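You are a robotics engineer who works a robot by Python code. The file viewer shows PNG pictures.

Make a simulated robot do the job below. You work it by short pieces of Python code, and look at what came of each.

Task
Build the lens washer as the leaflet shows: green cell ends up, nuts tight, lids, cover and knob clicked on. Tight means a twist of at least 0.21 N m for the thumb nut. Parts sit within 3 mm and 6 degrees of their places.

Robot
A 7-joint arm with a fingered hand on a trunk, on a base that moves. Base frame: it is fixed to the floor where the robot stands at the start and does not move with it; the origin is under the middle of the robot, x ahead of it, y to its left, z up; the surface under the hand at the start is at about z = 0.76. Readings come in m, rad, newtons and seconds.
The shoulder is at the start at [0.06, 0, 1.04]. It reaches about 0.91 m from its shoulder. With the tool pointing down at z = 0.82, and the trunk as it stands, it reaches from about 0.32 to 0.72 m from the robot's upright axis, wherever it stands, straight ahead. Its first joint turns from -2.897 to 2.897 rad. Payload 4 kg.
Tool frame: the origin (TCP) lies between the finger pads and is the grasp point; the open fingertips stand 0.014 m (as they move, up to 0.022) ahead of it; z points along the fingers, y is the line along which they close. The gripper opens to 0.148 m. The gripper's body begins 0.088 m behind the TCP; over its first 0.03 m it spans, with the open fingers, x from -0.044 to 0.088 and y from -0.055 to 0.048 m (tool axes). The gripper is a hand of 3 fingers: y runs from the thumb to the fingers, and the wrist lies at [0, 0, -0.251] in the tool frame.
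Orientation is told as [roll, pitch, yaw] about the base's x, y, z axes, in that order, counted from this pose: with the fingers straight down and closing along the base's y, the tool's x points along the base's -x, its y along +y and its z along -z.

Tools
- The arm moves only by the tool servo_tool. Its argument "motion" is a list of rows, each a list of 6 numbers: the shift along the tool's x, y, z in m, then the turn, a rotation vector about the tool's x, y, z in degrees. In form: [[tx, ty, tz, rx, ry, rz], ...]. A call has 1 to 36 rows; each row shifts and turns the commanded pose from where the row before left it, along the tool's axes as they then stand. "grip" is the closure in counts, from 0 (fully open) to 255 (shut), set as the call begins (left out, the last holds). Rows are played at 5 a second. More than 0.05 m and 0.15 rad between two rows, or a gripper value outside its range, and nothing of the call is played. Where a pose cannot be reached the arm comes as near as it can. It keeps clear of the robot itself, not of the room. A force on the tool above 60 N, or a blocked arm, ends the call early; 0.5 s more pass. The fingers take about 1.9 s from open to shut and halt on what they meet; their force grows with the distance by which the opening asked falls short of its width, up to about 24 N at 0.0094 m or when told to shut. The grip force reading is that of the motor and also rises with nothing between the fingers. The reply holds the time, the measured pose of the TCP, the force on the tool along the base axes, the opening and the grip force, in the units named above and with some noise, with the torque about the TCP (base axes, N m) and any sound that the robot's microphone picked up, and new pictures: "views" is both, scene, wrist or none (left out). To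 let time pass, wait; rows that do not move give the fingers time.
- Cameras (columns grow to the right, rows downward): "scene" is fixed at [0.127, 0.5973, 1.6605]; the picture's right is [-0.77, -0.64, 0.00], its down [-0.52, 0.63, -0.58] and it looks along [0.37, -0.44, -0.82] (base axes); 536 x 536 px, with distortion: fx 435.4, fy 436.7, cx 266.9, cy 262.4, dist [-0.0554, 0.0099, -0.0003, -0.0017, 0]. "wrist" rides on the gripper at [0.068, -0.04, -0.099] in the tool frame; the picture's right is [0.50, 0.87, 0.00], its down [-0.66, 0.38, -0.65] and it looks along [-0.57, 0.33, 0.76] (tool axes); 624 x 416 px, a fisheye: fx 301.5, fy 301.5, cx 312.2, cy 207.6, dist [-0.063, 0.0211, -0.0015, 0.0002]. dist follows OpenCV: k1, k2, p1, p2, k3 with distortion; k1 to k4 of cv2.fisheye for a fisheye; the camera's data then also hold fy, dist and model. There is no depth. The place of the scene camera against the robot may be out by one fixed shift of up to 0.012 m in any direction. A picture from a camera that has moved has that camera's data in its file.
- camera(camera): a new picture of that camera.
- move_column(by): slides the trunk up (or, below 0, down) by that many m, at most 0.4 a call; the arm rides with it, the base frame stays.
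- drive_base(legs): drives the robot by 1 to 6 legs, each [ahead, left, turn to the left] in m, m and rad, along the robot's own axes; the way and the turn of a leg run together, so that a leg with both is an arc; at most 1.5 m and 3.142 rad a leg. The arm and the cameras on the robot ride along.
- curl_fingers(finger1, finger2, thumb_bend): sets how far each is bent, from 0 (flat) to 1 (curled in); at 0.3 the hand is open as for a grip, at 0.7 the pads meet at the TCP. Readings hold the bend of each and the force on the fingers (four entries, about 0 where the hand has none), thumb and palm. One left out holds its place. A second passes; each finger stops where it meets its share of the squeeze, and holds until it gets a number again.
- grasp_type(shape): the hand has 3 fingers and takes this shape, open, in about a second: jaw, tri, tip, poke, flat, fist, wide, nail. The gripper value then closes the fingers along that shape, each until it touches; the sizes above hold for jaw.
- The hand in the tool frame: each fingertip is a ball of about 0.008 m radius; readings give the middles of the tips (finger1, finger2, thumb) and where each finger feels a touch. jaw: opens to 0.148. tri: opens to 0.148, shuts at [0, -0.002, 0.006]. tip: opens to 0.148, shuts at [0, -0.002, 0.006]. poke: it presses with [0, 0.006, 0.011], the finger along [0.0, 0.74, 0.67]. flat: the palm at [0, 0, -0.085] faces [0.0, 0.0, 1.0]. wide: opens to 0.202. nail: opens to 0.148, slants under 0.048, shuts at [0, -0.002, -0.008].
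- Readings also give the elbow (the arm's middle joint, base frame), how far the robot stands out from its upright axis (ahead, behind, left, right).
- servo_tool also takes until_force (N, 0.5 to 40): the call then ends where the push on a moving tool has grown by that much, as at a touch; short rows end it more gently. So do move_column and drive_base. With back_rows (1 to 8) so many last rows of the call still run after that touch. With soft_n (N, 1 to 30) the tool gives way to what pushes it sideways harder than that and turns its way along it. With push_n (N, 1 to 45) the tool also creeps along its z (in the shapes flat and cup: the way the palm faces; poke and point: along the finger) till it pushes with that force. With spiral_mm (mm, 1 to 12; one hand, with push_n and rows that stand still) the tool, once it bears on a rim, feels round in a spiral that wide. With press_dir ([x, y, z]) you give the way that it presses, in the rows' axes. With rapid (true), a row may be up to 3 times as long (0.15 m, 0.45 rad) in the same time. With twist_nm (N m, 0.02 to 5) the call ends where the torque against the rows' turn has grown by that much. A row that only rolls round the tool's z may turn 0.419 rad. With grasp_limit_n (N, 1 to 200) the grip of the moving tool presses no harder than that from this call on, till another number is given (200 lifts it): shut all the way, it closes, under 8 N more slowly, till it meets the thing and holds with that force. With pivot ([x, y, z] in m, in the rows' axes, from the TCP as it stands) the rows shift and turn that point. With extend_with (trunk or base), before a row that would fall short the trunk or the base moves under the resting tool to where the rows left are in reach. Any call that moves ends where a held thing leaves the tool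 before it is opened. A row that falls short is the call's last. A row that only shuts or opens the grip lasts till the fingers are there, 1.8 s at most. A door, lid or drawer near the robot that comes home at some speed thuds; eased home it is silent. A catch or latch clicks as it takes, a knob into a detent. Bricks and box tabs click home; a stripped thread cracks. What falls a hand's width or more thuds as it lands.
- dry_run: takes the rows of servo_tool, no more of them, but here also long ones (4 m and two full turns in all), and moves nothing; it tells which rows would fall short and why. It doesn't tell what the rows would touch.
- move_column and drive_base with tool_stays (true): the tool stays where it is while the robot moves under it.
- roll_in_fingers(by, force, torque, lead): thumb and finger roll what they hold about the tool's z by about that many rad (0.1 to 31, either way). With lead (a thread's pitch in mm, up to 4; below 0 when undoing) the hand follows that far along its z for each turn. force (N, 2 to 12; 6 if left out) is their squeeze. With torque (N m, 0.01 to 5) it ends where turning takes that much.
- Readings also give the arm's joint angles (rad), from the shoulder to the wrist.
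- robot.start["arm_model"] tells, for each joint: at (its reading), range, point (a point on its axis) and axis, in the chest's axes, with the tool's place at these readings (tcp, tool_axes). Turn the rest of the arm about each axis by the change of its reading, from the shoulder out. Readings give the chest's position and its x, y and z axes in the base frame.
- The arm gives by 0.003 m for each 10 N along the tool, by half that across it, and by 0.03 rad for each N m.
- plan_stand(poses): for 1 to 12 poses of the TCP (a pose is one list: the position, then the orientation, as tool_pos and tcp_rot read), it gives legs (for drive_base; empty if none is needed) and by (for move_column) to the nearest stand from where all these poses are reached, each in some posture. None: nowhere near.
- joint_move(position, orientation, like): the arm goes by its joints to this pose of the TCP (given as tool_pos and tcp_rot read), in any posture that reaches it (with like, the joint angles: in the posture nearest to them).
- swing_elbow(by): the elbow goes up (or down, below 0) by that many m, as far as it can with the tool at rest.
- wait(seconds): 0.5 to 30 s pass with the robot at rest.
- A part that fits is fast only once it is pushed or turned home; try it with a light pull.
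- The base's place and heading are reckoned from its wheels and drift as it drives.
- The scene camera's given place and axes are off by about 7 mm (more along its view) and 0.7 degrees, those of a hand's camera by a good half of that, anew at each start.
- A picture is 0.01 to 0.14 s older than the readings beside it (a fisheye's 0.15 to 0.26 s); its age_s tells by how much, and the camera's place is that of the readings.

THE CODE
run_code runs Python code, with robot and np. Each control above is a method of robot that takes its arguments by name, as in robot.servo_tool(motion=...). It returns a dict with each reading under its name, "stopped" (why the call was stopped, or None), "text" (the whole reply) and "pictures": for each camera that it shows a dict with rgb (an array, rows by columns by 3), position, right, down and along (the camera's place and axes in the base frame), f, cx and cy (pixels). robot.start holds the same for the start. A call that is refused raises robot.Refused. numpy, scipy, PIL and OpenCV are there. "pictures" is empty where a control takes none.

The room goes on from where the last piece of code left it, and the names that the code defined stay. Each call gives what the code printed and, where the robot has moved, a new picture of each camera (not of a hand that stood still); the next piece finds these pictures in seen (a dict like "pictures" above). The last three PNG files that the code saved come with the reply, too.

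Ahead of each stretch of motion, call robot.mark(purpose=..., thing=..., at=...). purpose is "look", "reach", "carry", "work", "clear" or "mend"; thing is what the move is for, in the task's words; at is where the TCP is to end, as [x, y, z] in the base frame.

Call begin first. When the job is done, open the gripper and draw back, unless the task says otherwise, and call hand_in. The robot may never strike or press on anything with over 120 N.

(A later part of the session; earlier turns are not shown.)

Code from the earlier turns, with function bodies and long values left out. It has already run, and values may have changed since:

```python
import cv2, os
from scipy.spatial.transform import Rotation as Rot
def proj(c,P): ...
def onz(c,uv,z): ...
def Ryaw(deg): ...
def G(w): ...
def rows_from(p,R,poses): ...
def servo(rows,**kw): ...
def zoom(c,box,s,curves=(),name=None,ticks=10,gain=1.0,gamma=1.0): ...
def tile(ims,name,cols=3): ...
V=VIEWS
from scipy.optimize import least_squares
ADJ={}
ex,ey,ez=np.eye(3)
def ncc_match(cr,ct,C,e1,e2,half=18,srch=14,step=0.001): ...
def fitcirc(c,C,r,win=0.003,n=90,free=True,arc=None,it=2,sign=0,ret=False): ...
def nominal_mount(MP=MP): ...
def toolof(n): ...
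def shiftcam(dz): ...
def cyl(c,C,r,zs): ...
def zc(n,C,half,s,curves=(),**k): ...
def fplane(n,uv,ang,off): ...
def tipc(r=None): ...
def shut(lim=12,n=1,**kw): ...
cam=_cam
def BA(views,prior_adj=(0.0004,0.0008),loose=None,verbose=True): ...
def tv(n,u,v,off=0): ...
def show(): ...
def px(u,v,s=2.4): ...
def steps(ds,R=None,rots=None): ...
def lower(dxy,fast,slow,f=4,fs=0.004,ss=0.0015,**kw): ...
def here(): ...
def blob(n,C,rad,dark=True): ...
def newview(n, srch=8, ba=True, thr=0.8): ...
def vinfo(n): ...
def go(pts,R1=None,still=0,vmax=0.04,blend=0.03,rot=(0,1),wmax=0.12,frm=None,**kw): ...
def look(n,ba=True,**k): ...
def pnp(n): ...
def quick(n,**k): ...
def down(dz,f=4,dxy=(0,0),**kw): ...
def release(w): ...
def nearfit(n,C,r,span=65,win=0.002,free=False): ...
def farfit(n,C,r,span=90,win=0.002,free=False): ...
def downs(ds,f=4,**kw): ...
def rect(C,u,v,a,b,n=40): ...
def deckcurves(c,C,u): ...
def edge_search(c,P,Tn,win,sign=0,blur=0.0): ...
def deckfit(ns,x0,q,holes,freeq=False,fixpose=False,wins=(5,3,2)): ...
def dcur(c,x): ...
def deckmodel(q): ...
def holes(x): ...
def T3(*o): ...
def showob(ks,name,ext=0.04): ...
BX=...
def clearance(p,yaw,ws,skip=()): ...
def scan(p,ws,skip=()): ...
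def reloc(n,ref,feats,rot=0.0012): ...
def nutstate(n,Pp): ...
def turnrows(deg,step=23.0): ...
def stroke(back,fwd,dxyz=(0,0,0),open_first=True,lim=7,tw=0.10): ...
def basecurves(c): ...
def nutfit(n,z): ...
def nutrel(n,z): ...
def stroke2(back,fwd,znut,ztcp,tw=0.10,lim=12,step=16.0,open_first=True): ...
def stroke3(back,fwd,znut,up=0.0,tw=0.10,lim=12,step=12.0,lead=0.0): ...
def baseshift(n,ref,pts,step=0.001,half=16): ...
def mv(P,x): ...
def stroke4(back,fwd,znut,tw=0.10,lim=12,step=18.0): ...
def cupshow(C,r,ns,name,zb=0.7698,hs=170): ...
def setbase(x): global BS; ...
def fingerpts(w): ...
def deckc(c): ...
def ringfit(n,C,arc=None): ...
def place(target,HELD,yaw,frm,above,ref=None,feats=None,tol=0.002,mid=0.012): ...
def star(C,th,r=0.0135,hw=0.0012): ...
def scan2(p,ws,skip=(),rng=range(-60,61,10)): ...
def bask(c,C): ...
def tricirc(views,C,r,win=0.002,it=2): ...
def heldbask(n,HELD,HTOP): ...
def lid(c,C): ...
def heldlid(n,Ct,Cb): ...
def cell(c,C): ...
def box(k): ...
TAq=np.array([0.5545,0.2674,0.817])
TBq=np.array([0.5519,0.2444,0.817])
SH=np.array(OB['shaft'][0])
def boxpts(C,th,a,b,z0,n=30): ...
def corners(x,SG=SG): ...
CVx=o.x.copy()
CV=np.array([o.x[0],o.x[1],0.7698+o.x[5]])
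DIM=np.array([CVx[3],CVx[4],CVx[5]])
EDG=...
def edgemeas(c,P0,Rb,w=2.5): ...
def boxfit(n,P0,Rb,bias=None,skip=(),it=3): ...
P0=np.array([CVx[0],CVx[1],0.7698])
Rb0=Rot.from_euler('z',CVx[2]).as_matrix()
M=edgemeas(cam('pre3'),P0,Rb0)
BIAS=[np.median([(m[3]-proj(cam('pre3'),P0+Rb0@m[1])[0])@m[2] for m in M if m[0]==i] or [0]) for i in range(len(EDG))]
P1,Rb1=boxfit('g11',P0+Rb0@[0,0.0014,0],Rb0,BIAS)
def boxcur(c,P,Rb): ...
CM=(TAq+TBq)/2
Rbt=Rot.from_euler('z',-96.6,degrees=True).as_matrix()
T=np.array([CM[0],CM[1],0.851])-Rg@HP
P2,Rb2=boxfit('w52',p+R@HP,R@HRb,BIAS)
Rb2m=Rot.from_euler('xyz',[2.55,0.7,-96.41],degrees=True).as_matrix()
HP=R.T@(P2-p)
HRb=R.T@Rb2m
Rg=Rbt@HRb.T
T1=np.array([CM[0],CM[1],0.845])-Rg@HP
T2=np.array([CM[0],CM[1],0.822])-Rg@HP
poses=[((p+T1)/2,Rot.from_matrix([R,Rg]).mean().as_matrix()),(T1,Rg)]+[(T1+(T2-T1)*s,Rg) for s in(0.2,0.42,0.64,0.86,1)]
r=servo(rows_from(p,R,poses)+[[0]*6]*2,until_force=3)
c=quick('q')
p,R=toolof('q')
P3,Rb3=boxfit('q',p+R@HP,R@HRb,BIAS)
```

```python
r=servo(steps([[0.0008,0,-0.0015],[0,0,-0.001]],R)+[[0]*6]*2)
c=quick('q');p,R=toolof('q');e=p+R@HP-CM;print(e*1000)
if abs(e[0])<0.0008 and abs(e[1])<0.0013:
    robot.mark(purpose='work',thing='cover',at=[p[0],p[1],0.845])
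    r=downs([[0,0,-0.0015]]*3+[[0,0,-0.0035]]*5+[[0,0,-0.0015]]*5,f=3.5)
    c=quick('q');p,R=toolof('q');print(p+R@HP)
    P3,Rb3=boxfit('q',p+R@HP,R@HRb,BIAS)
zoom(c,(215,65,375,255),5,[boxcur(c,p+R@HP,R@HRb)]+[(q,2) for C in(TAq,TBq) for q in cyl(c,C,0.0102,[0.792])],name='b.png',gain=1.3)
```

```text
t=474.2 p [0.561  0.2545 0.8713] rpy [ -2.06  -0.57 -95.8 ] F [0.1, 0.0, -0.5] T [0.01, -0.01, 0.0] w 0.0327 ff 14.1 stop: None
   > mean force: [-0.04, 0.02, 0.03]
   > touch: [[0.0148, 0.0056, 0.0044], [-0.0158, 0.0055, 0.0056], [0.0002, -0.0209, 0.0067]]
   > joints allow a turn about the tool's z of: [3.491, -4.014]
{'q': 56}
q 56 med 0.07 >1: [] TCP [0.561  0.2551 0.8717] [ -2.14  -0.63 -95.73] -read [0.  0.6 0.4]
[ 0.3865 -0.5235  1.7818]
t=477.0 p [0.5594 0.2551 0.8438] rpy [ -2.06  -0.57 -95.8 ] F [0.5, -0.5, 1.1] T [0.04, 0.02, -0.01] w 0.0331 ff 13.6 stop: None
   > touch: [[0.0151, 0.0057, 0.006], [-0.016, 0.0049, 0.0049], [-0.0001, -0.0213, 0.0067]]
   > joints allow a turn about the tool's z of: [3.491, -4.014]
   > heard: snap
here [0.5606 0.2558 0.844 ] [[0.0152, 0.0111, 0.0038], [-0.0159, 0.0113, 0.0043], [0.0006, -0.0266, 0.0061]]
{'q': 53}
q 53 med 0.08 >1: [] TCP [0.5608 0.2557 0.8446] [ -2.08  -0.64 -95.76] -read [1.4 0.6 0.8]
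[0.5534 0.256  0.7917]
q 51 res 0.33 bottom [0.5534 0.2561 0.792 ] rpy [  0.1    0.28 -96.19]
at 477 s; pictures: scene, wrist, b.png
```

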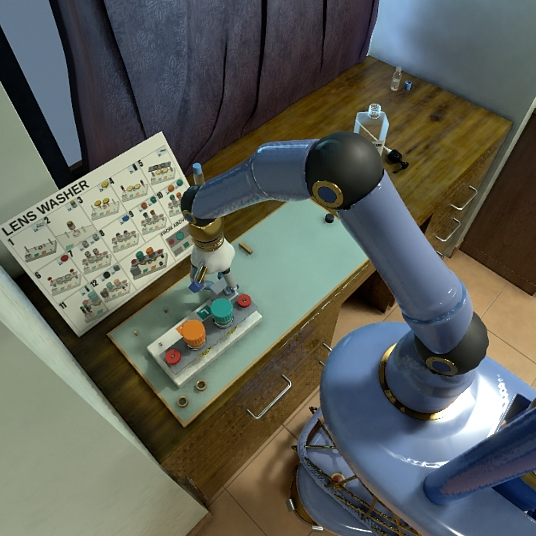

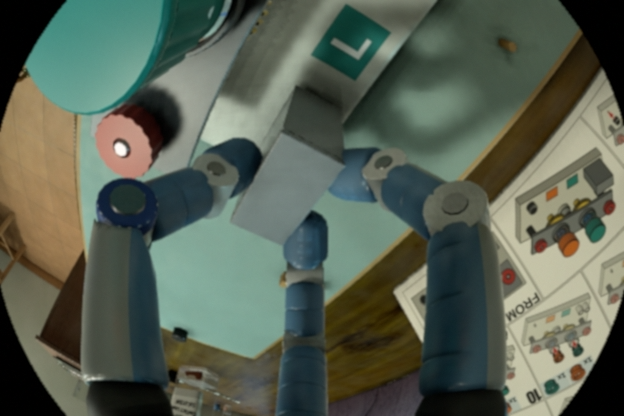

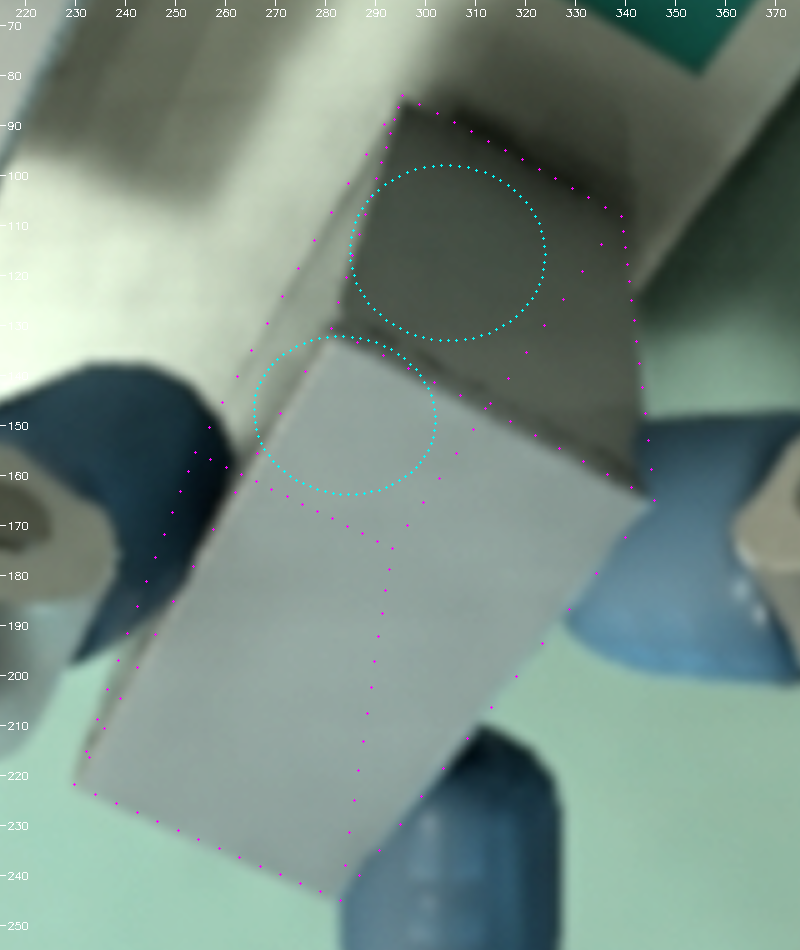

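```python
r=servo([[0]*6]*3,push_n=6)
r=servo(steps([[0,0,0.001]]*2+[[0,0,0.0004]]*6,R),until_force=7.5)
r=servo([[0]*6]*3)
c=quick('q');p,R=toolof('q');P3,Rb3=boxfit('q',p+R@HP,R@HRb,BIAS)
```

```text
t=477.8 p [0.5594 0.2551 0.8434] rpy [ -2.06  -0.57 -95.8 ] F [-0.7, -0.6, 4.9] T [-0.03, 0.04, -0.04] w 0.0331 ff 14.5 stop: None
   > mean force: [0.36, -0.6, 5.21]
   > touch: [[0.0148, 0.0065, 0.0049], [-0.0152, 0.0049, 0.0058], [0.0, -0.0208, 0.0059]]
   > joints allow a turn about the tool's z of: [3.491, -4.014]
t=479.6 p [0.5594 0.2551 0.8441] rpy [ -2.29  -0.57 -95.74] F [-0.8, -0.5, -5.2] T [-0.01, -0.02, -0.04] w 0.0327 ff 13.6 stop: None
   > touch: [[0.0158, 0.0059, 0.005], [-0.016, 0.0038, 0.0068], [0.0004, -0.0211, 0.0065]]
   > joints allow a turn about the tool's z of: [3.491, -4.014]
t=480.3 p [0.5595 0.2551 0.8441] rpy [ -2.12  -0.57 -95.8 ] F [-0.7, -0.7, -4.6] T [0.0, -0.01, 0.02] w 0.0325 ff 13.9 stop: None
   > mean force: [-0.5, -0.17, -5.1]
   > touch: [[0.0156, 0.006, 0.0049], [-0.0167, 0.0057, 0.0055], [0.0, -0.0208, 0.0056]]
   > joints allow a turn about the tool's z of: [3.491, -4.014]
{'q': 52}
q 52 med 0.09 >1: [] TCP [0.561  0.2556 0.8439] [ -2.11  -0.64 -95.76] -read [ 1.5  0.5 -0.2]
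q 53 res 0.34 bottom [0.5536 0.2559 0.7906] rpy [ -0.16   0.38 -95.88]
at 480 s; pictures: scene, wrist
```

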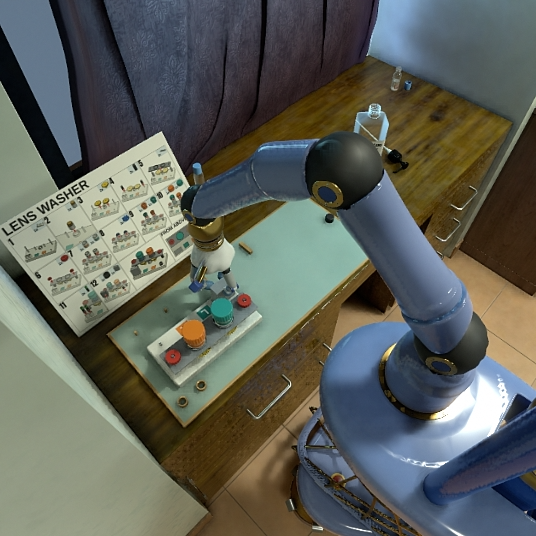

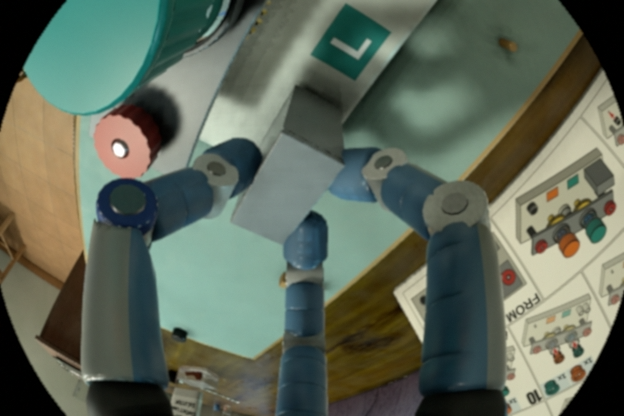

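```python
KN,e=tricirc(['g5','w42','w51','pre3','w40','w32'],[0.5112,-0.1145,0.7836],0.0098,win=0.0015);print(KN,e)
print('mat edge',onz(cam('w42'),[(137,50),(148,120),(163,175)],0.7698))
robot.mark(purpose='clear',thing='cover',at=[p[0],p[1],0.875])
r=servo([[0]*6]*3+steps([[0,0,0.005],[0,0,0.011],[0,0,0.014]],R),grip=G(0.051))
BX['cover']=([CM[0],CM[1],0.8475],np.radians(-96.6),0.025,0.013)
robot.mark(purpose='reach',thing='knob',at=[KN[0],KN[1],0.7865])
p,R=here()
r=go([[p[0]-0.002,p[1]-0.015,0.888],[KN[0],KN[1]+0.01,0.865],[KN[0],KN[1],0.835],[KN[0],KN[1],0.812]],Ryaw(-45),still=2,vmax=0.045,blend=0.03,rot=(0.1,0.85),grip=G(0.036))
c=look('w53');p,R=toolof('w53');f=fitcirc(c,KN,0.0098,0.0015);print(f,(p-f[0])*1000,nearfit('w53',np.r_[f[0][:2],0.77],0.0103,span=70,win=0.0015,free=True))
zc('w53',KN-[0,0,0.005],50,10,cyl(c,f[0],f[1],[KN[2]])+cyl(c,f[0],0.0103,[0.7698]),name='b.png',gain=1.8,gamma=0.8)
```

```text
[ 0.511  -0.1157  0.7847] 1.6
mat edge [[ 0.4926 -0.1344  0.7698]
 [ 0.5347 -0.1391  0.7698]
 [ 0.5731 -0.1418  0.7698]]
t=483.2 p [0.5601 0.2548 0.8767] rpy [ -2.12  -0.57 -95.8 ] F [-0.2, -0.4, -0.8] T [-0.03, -0.01, -0.03] w 0.0517 ff 0.0 stop: None
   > joints allow a turn about the tool's z of: [3.491, -4.014]
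t=486.5 p [ 0.5071 -0.1177  0.8106] rpy [  0.     0.11 -45.21] F [-0.9, -1.0, -0.2] T [0.0, -0.01, -0.02] w 0.0367 ff 0.1 stop: None
   > mean force: [0.39, -0.29, -0.16]
   > joints allow a turn about the tool's z of: [5.236, -2.269]
{'w53': 5}
w53 5 med 0.12 >1: [] TCP [ 0.5078 -0.1166  0.8119] [  0.09   0.08 -45.28] -read [0.7 1.1 1.3]
(array([ 0.5119, -0.1153,  0.7847]), np.float64(0.01047314398021557), np.float64(0.5666666666666667)) [-4.0645 -1.2892 27.1804] (array([ 0.511 , -0.1154,  0.77  ]), np.float64(0.011424414339807218), np.float64(0.9))
at 487 s; pictures: scene, wrist, b.png
```

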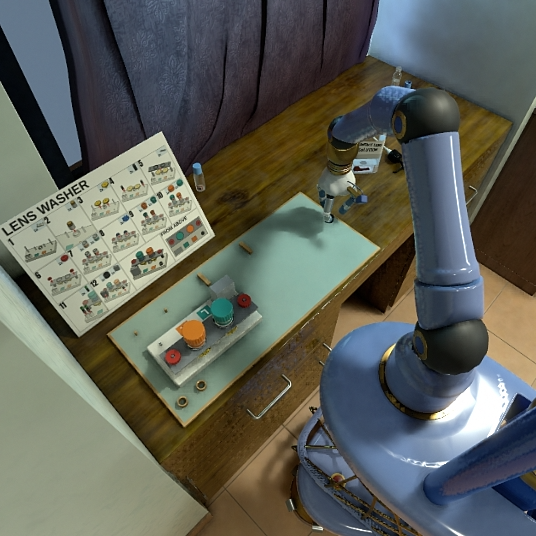

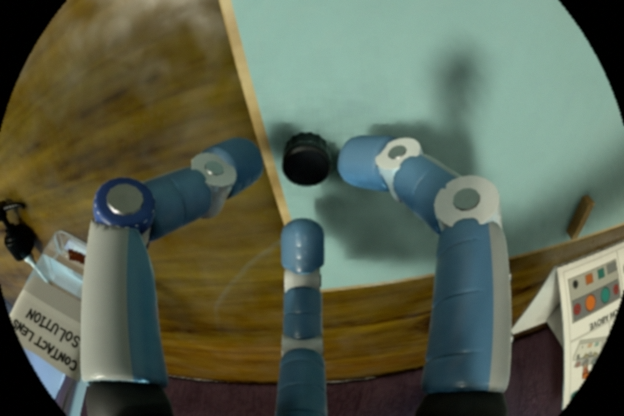

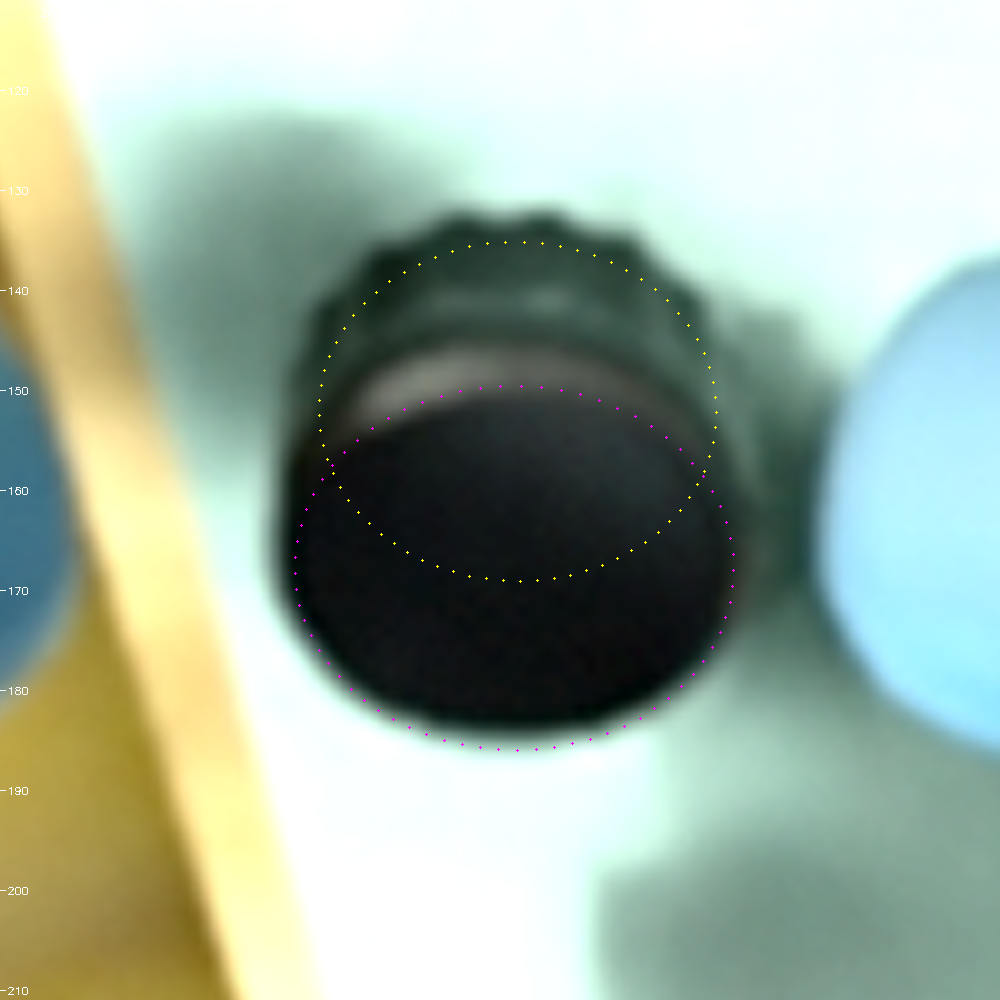

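```python
KN=np.array([0.511,-0.1154,0.785])
r=servo(steps([[0.0023,0.0006,-0.005]]+[[0,0,-0.005]]*3+[[0,0,-0.0035],[0,0,-0.0015]],R)+[[0]*6]*2,until_force=2.5)
c=quick('q');p,R=toolof('q')
def heldknob(n,Cb):
    c=cam(n);p,R=toolof(n);fb=nearfit(n,Cb,0.0114,span=50,win=0.0015);ft=farfit(n,Cb+[0,0,0.0145],0.0108,span=75,win=0.002,free=True)
    print('bottom',R.T@(fb[0]-p),fb[2],'top',R.T@(ft[0]-p),round(ft[1],4),ft[2]);return fb[0],ft[0]
b_,t_=heldknob('q',np.r_[KN[:2],0.77]);print(p,(p-b_)*1000)
V['pre4']=V['q'];ADJ['pre4']=ADJ['q'].copy()
if abs(p-b_)[:2].max()<0.0025 and 0.785<p[2]<0.7876:
    r=shut(6,n=2)
    c=quick('q');p,R=toolof('q');b_,t_=heldknob('q',b_)
tile([zoom(cam(n),(260,140,345,235),8,cyl(cam(n),b_,0.0114,[0.77]),gain=1.8,gamma=0.8) for n in('pre4','q')],'b.png',2)
```

```text
t=488.3 p [ 0.5095 -0.1171  0.7875] rpy [  0.11   0.06 -45.21] F [-1.0, 0.4, -0.3] T [-0.02, 0.01, 0.02] w 0.0367 ff 0.1 stop: None
   > mean force: [-0.16, -0.19, 0.16]
   > joints allow a turn about the tool's z of: [5.236, -2.269]
{'q': 2}
q 2 med 0.14 >1: [] TCP [ 0.511  -0.1157  0.7865] [  0.08  -0.11 -45.34] -read [ 1.5  1.4 -1. ]
bottom [0.0002 0.0001 0.0165] 0.9 top [ 0.0006 -0.      0.002 ] 0.0116 0.55
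[ 0.511  -0.1157  0.7865] [ 0.0532 -0.2476 16.5457]
t=489.8 p [ 0.5096 -0.1171  0.7873] rpy [  0.11   0.06 -45.21] F [0.4, -0.9, 0.0] T [0.0, 0.01, -0.01] w 0.0225 ff 6.3 stop: None
   > mean force: [-0.07, -0.25, 0.03]
   > touch: [[0.012, 0.0057, 0.0048], [-0.0103, 0.0061, 0.0051], [0.0006, -0.0114, 0.0061]]
   > joints allow a turn about the tool's z of: [5.236, -2.269]
[[0.0164, 0.008, 0.005], [-0.0158, 0.0088, 0.005], [0.0, -0.0177, 0.0037]] [4.5, 4.6, 0.0, 0.1, 4.6, 0.1] (array([0.0001, 0.0003, 0.0046]), np.float64(0.018019630678100293))
{'q': 2}
q 2 med 0.13 >1: [] TCP [ 0.511  -0.1156  0.7866] [  0.09  -0.1  -45.33] -read [ 1.4  1.5 -0.7]
bottom [0.0001 0.0011 0.0166] 0.775 top [-0.0004  0.001   0.0021] 0.0111 0.9
at 490 s; pictures: scene, wrist, b.png
```

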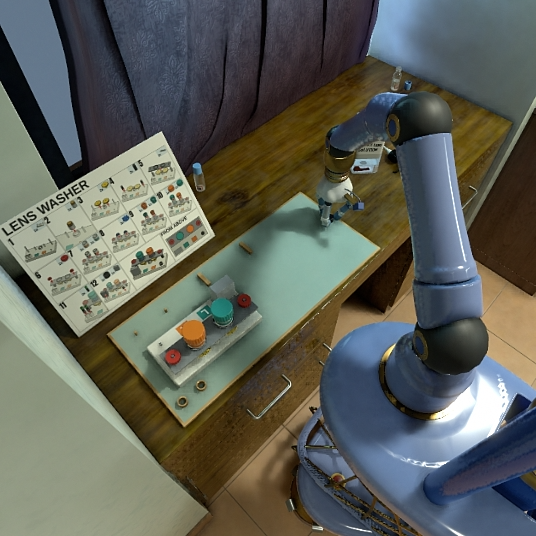

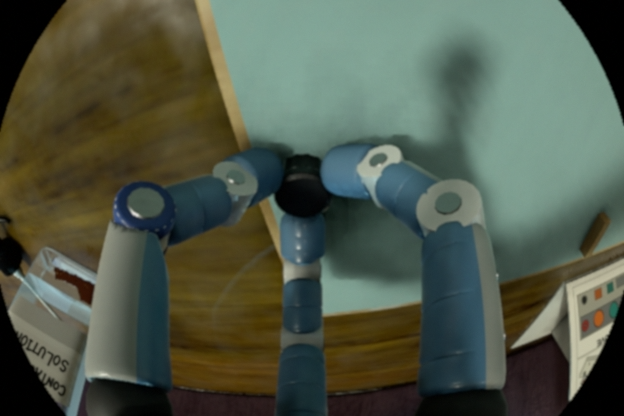

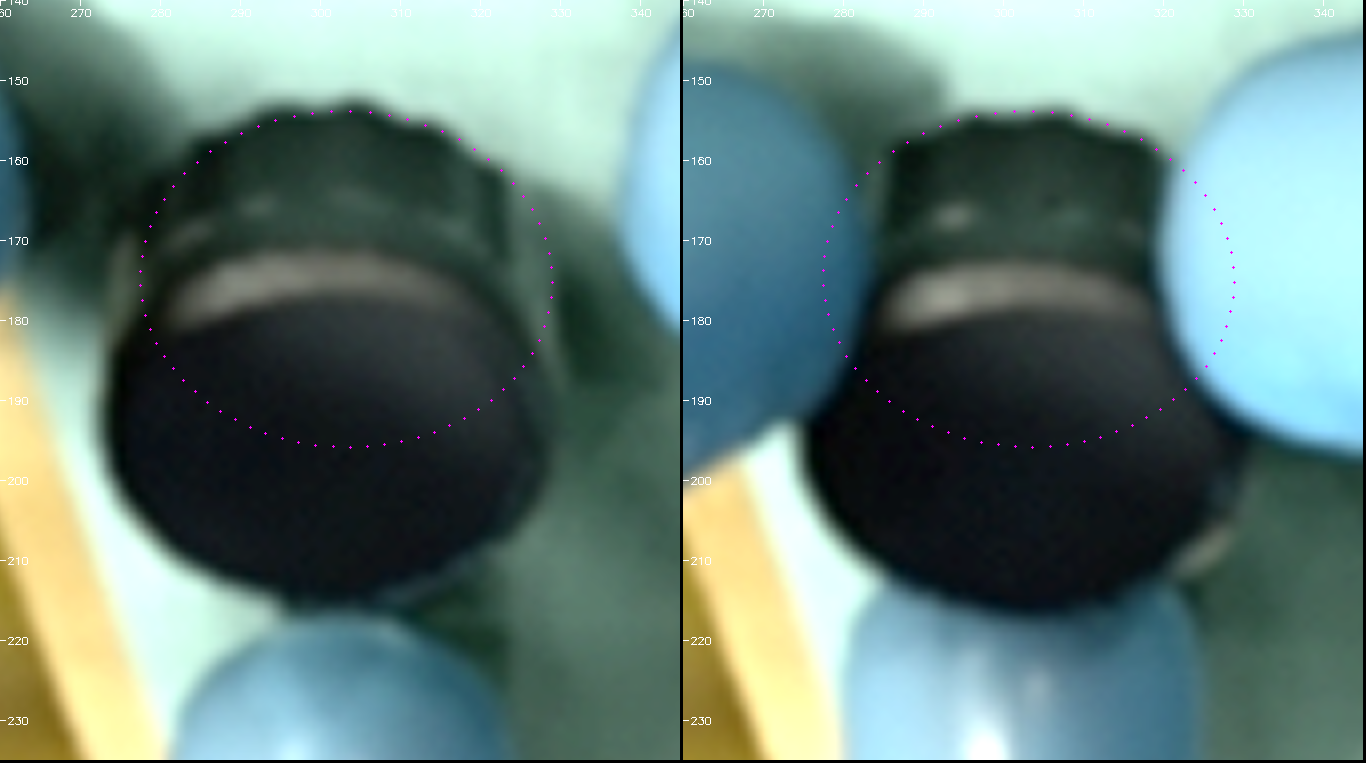

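```python
V['g12']=V['q'];ADJ['g12']=ADJ['q'].copy();HELD=R.T@(b_-p)
robot.mark(purpose='carry',thing='knob',at=[SH[0],SH[1],0.809])
r=servo(steps([[0,0,0.004],[0,0,0.008],[0,0,0.006]],R)+[[0]*6]*2,grasp_limit_n=8);print(r['fingertips'],r['finger forces'])
c=quick('q');p,R=toolof('q');b_,t_=heldknob('q',p+R@HELD)
def shaftc(c,S): return cyl(c,S,0.003,[0.792,0.801])
tile([zoom(cam(n),(265,140,345,220),5,gain=1.8,gamma=0.8) for n in('g12','q')]+[zc(n,SH-[0,0,0.005],16,12.5,shaftc(cam(n),SH)) for n in('w35','w48','g10','w28','g7','w47')],'b.png',4)
scan2([SH[0],SH[1],0.808],[0.022,0.034],('shaft',),range(-55,-15,4))
```

```text
t=490.9 p [ 0.5107 -0.1168  0.8042] rpy [  0.11   0.06 -45.21] F [-0.2, 0.1, 0.2] T [0.0, -0.01, -0.02] w 0.0215 ff 7.4 stop: None
   > mean force: [-0.19, -0.25, 0.18]
   > touch: [[0.0097, 0.0061, 0.0053], [-0.0104, 0.0051, 0.006], [0.0, -0.0101, 0.0063]]
   > joints allow a turn about the tool's z of: [5.061, -2.269]
[[0.0149, 0.0085, 0.0045], [-0.0151, 0.0093, 0.0047], [0.0004, -0.0163, 0.0045]] [6.4, 6.7, 0.0, 0.1, 6.4, 0.1]
{'q': 3}
q 3 med 0.18 >1: [] TCP [ 0.5112 -0.1156  0.8046] [  0.1   -0.13 -45.31] -read [0.5 1.2 0.4]
bottom [0.0003 0.0013 0.0166] 0.8 top [0.0002 0.0013 0.0021] 0.0115 0.975
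-55:-5deck -51:-3deck -47:-1deck -43:1base -39:1base -35:1base -31:1base -27:1base -23:1base -19:1base
at 491 s; pictures: scene, wrist, b.png
```

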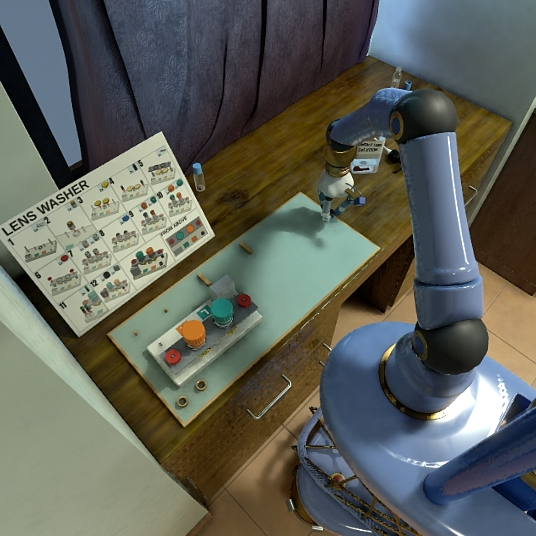

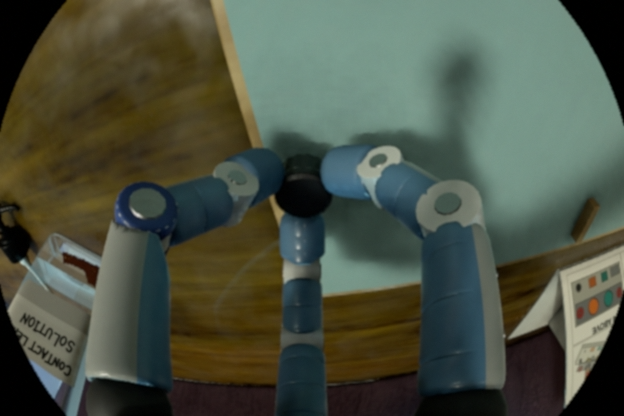

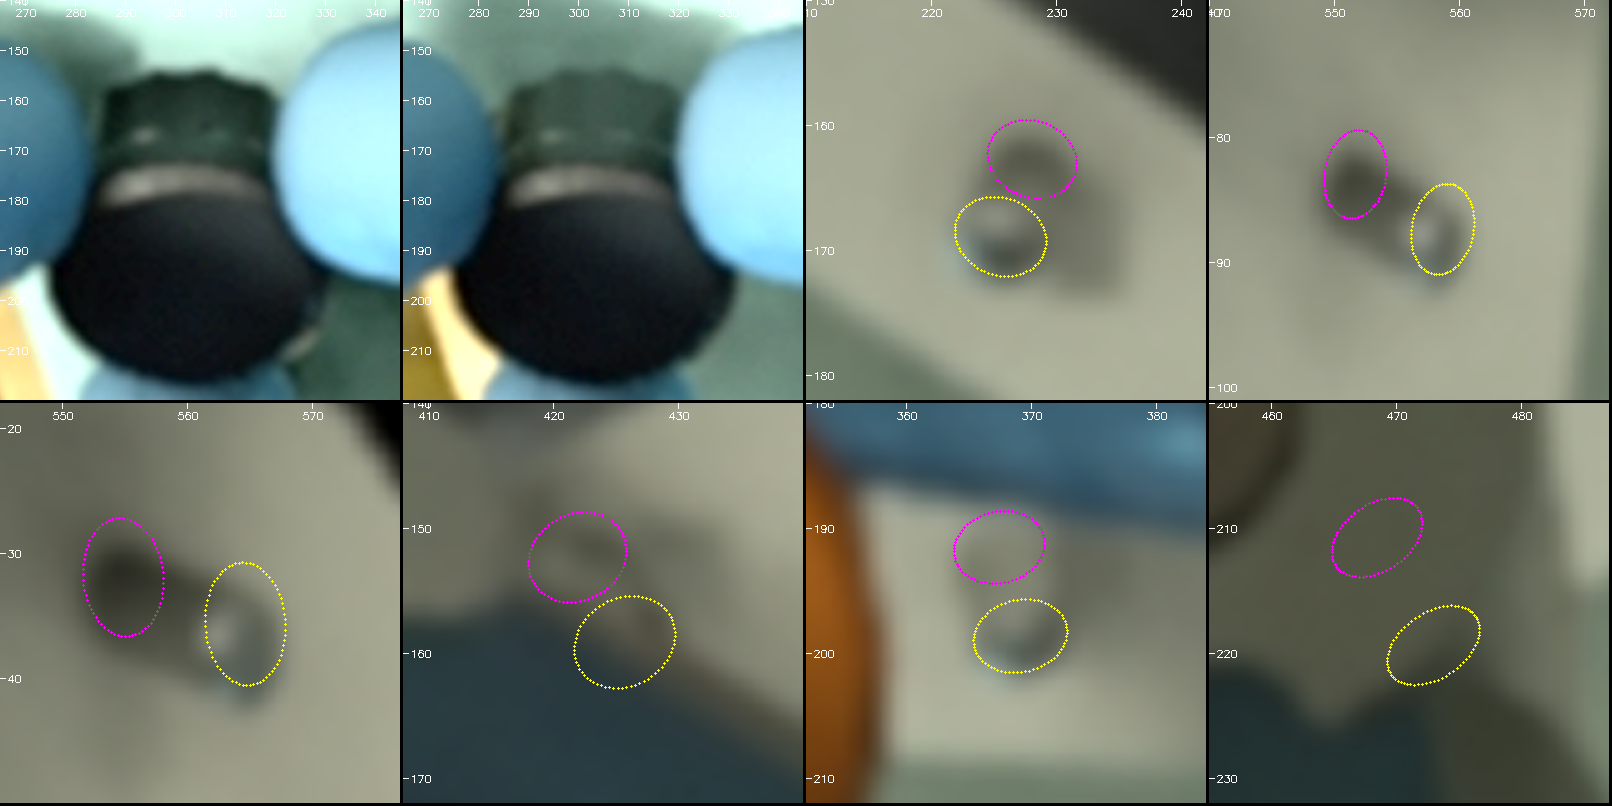

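```python
SH=np.array([0.5737,0.4340,0.803]);HELD=np.array([0.0002,0.0012,0.0166])
scan2([SH[0],SH[1],0.808],[0.022,0.034],('shaft','base'),range(-45,-20,3))
Rg=Rot.from_euler('z',45.3-34,degrees=True).as_matrix()@R
T=SH+[0,0,0.029]-Rg@HELD
r=go([[p[0]+0.003,p[1]+0.01,0.895],[T[0],T[1],0.905],T],Rg,still=2,vmax=0.047,blend=0.06,rot=(0.15,0.85),frm='q');print(r['fingertips'])
c=look('w54');p,R=toolof('w54');b_,t_=heldknob('w54',p+R@HELD);print((b_-SH)*1000)
zoom(c,(265,115,345,225),9,shaftc(c,SH)+cyl(c,b_,0.0114,[b_[2]]),name='b.png',gain=1.3,gamma=0.9)
```

```text
-45:2deck -42:3deck -39:5deck -36:8deck -33:10deck -30:10deck -27:8deck -24:5deck -21:3deck
t=495.6 p [0.5703 0.4343 0.8471] rpy [ -0.11   0.   -33.8 ] F [-1.1, 0.9, 0.0] T [0.02, 0.02, 0.03] w 0.02 ff 8.4 stop: None
   > mean force: [0.09, 0.02, -0.47]
   > touch: [[0.0099, 0.0076, 0.0055], [-0.0109, 0.0071, 0.0059], [0.0004, -0.0113, 0.006]]
   > joints allow a turn about the tool's z of: [4.014, -3.142]
[[0.0148, 0.0083, 0.006], [-0.0154, 0.0085, 0.0062], [0.0004, -0.0163, 0.0045]]
{'w54': 19}
w54 19 med 0.07 >1: [] TCP [0.5717 0.4346 0.8475] [ -0.19  -0.09 -33.86] -read [1.4 0.3 0.4]
bottom [0.0003 0.0013 0.0166] 0.9 top [0.0007 0.0011 0.0021] 0.0115 0.85
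[-1.498   1.7931 27.9348]
at 496 s; pictures: scene, wrist, b.png
```

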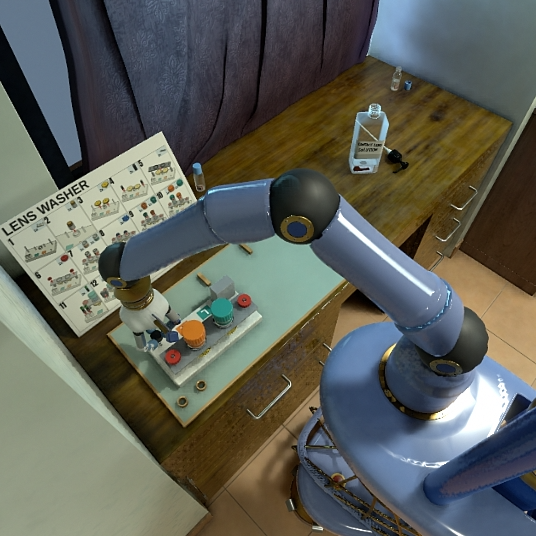

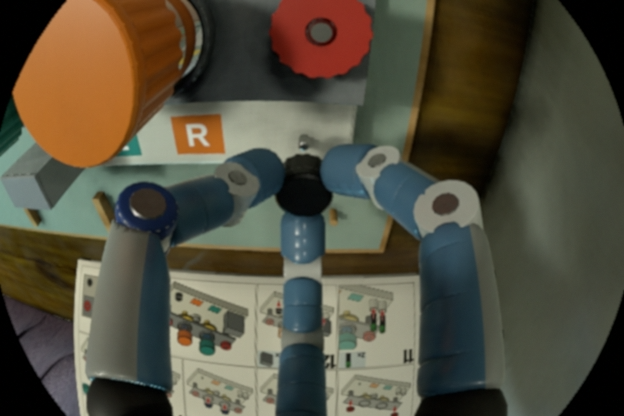

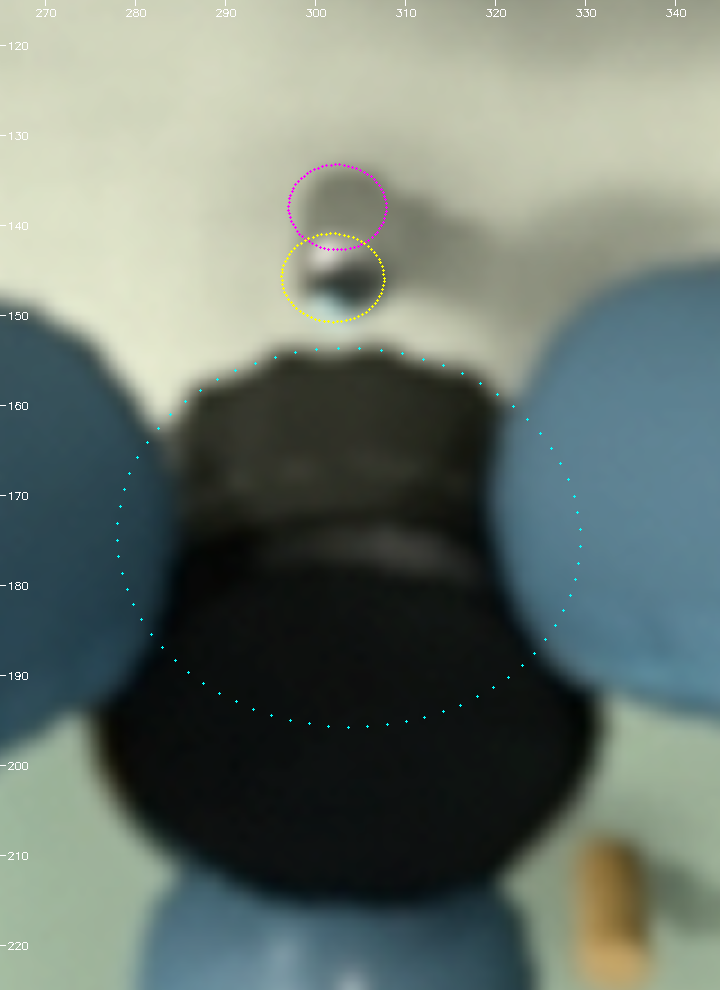

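```python
SH=np.array([0.5740,0.4344,0.803]);HELD=np.array([0.0004,0.0012,0.0166])
LR=onz(c,[(198,135)],0.7925)[0];NR=onz(c,[(320.5,32)],0.852)[0];print(LR,NR)
FE={'R':(LR,0.0005),'nut':(NR,0.0005)}
r=servo(steps([[0.0013,-0.001,-0.006],[0,0,-0.009],[0,0,-0.007],[0,0,-0.0025]],R)+[[0]*6]*2)
c=quick('q');print((toolof('q')[0]+toolof('q')[1]@HELD-SH)*1000);reloc('q','w54',FE);p,R=toolof('q');b_=p+R@HELD;print((b_-SH)*1000)
c=cam('q');m=ncc_match(cam('w54'),c,LR,ex,ey,half=30,srch=12,step=0.0005);print(m and (onz(c,m[0],LR[2])[0]-LR)*1000)
zoom(c,(150,60,370,225),5,shaftc(c,SH)+cyl(c,b_,0.0114,[b_[2]])+[proj(c,LR),proj(c,NR)],name='b.png',gain=1.3,gamma=0.9,ticks=20)
```

```text
[0.5647 0.3741 0.7925] [0.5071 0.4465 0.852 ]
t=496.9 p [0.5718 0.4316 0.8249] rpy [ -0.11   0.   -33.8 ] F [0.1, 0.7, 0.0] T [0.0, 0.0, -0.01] w 0.02 ff 7.6 stop: None
   > mean force: [0.01, 0.47, -0.65]
   > touch: [[0.009, 0.0069, 0.0059], [-0.0109, 0.0066, 0.0058], [0.0005, -0.0108, 0.0063]]
   > joints allow a turn about the tool's z of: [4.014, -3.142]
{'q': 13}
q 13 med 0.10 >1: ['M101'] TCP [0.573  0.4335 0.8245] [ -0.16  -0.05 -33.76] -read [ 1.2  1.9 -0.4]
[-0.6419  0.2858  4.8551]
q 16 med 0.10 >1: ['M101'] TCP [0.5734 0.4337 0.8243] [ -0.16  -0.07 -33.83] -read [ 1.6  2.1 -0.6]
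[-0.2945  0.5165  4.6732]
[-0.0234 -0.0504  0.    ]
at 497 s; pictures: scene, wrist, b.png
```

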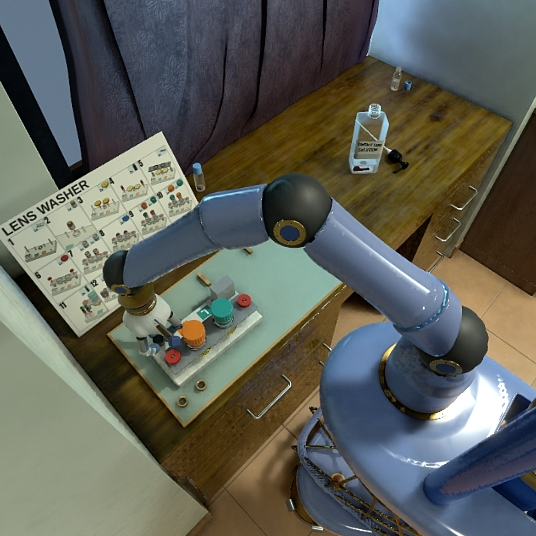

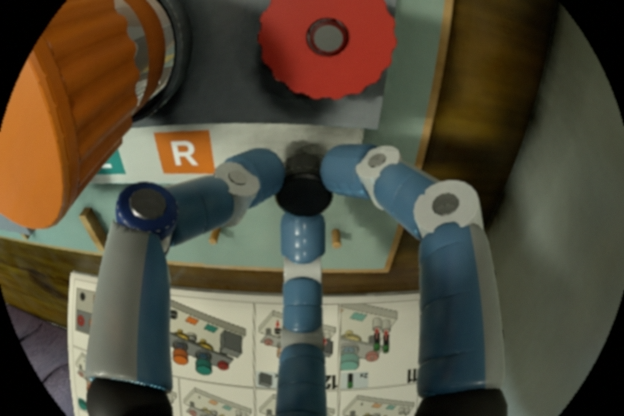

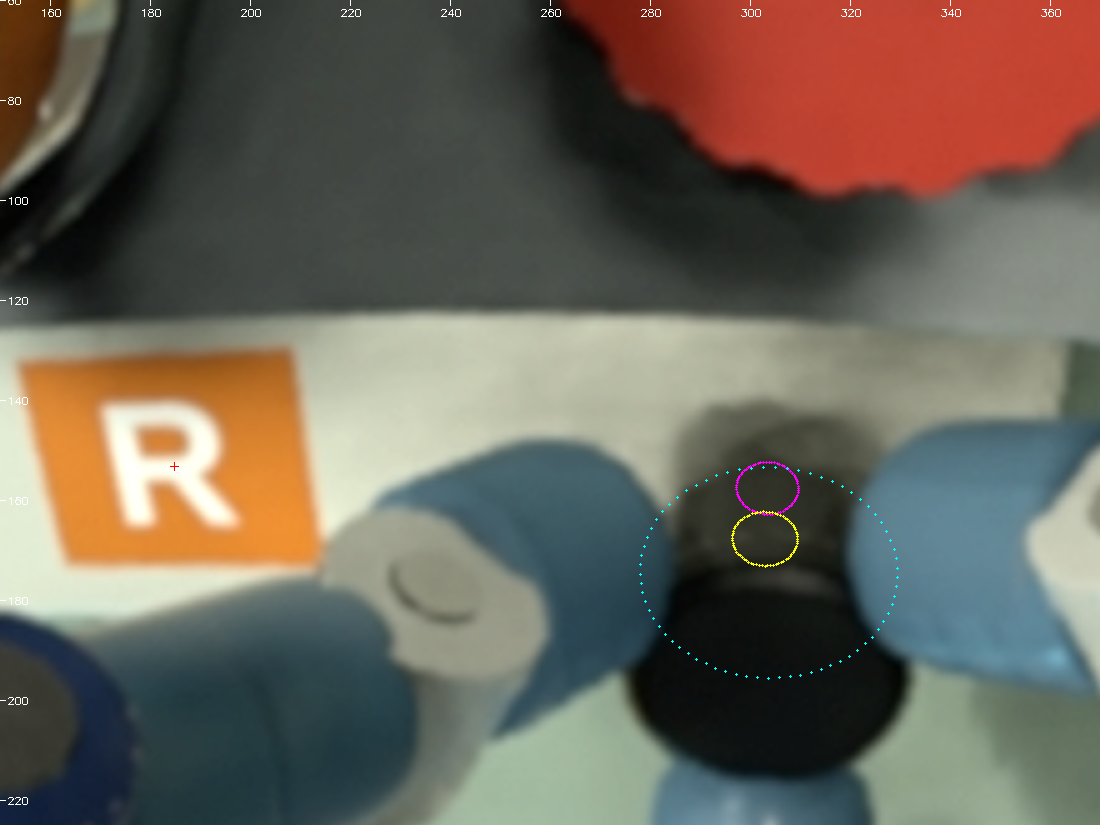

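```python
robot.mark(purpose='work',thing='knob',at=[p[0],p[1],0.8085])
r=downs([[0.0001,-0.0002,-0.002],[0,0,-0.002]]+[[0,0,-0.0015]]*7+[[0,0,-0.001]]*2,f=3)
c=quick('q');reloc('q','w54',FE);p,R=toolof('q');b_=p+R@HELD;print((b_-SH)*1000,b_)
c=cam('q');heldknob('q',b_)
zoom(c,(230,110,370,235),7,shaftc(c,SH)+cyl(c,b_,0.0114,[b_[2]]),name='b.png',gain=1.5,gamma=0.85,ticks=20)
```

```text
t=498.8 p [0.573  0.4319 0.8171] rpy [ -0.11   0.   -33.8 ] F [-0.6, 0.8, 0.2] T [0.01, -0.01, -0.01] w 0.02 ff 8.1 stop: stopped in row 7: the force on the tool changed by as much as was asked; the commanded pose now lies on the row's line, as far along as the tool got
   > touch: [[0.0096, 0.0077, 0.0063], [-0.0117, 0.0064, 0.0058], [0.0002, -0.0114, 0.0057]]
   > joints allow a turn about the tool's z of: [4.014, -3.142]
   > stopped in row 7: the force on the tool changed by as much as was asked; the commanded pose now lies on the row's line, as far along as the tool got
here [0.5741 0.4329 0.8168] [[0.0148, 0.0083, 0.006], [-0.0154, 0.0085, 0.0062], [0.0004, -0.0163, 0.0045]]
{'q': 12}
q 12 med 0.08 >1: ['M101'] TCP [0.5736 0.4327 0.8165] [ -0.19  -0.01 -33.79] -read [ 0.6  0.8 -0.6]
q 15 med 0.10 >1: ['M101'] TCP [0.5737 0.433  0.8163] [ -0.18  -0.05 -33.85] -read [ 0.7  1.1 -0.8]
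[ 0.061  -0.2769 -3.2744] [0.5741 0.4341 0.7997]
bottom [0.0005 0.0006 0.0166] 0.625 top [0.0009 0.0011 0.0021] 0.0116 0.925
at 499 s; pictures: scene, wrist, b.png
```

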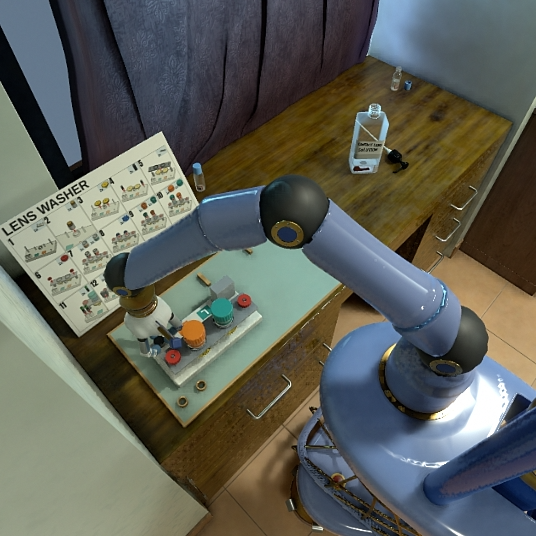

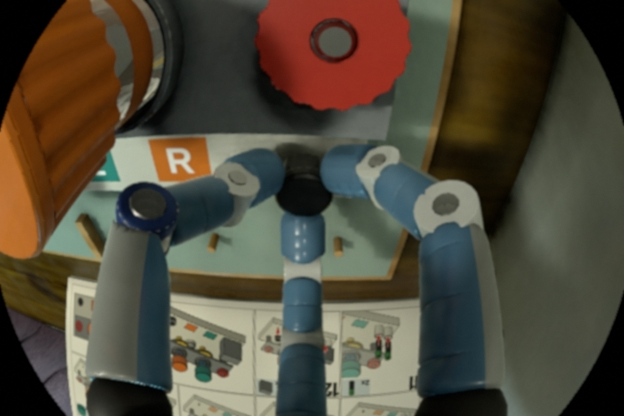

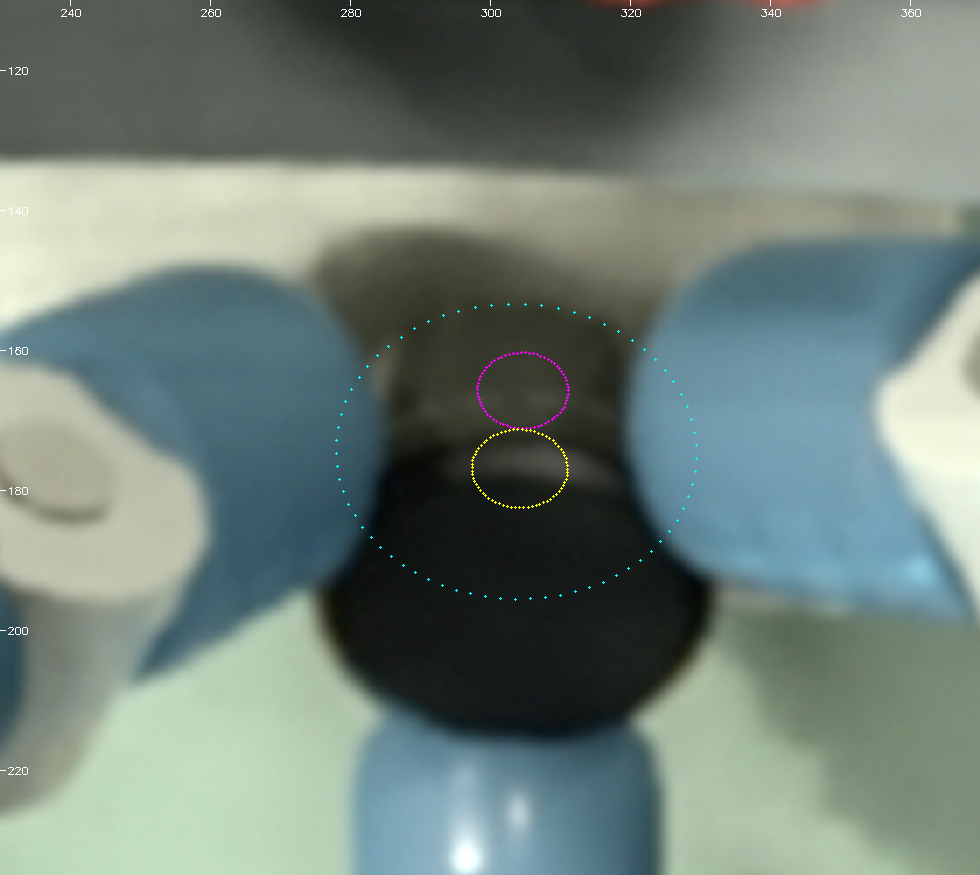

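```python
r=servo([[0]*6]*6,push_n=5,grasp_limit_n=10)
c=quick('q');reloc('q','w54',FE);p,R=toolof('q');b_=p+R@HELD;print((b_-SH)*1000,b_,r['fingertips'])
c=cam('q');heldknob('q',b_)
zoom(c,(230,110,370,235),7,shaftc(c,SH)+cyl(c,b_,0.0114,[b_[2]]),name='b.png',gain=1.5,gamma=0.85,ticks=20)
```

```text
t=500.3 p [0.5731 0.4324 0.8082] rpy [  0.    0.  -33.8] F [-1.3, 2.3, 2.1] T [-0.01, 0.0, 0.0] w 0.0211 ff 10.5 stop: None
   > mean force: [-1.03, 1.41, 1.33]
   > touch: [[0.0111, 0.0066, 0.005], [-0.0103, 0.0066, 0.0062], [0.0004, -0.0115, 0.0056]]
   > joints allow a turn about the tool's z of: [4.014, -3.142]
   > heard: snap
{'q': 12}
q 12 med 0.10 >1: ['M101'] TCP [0.5739 0.433  0.8091] [ -0.13   0.   -33.83] -read [0.8 0.6 0.9]
q 12 med 0.10 >1: ['M101'] TCP [0.5739 0.433  0.8091] [ -0.13   0.   -33.83] -read [0.8 0.6 0.9]
[  0.2472  -0.236  -10.5495] [0.5742 0.4342 0.7925] [[0.0155, 0.0087, 0.0043], [-0.0152, 0.0087, 0.0048], [0.0004, -0.0163, 0.0045]]
bottom [0.0005 0.0011 0.0166] 0.725 top [0.0008 0.0012 0.0021] 0.0117 0.825
at 500 s; pictures: scene, wrist, b.png
```

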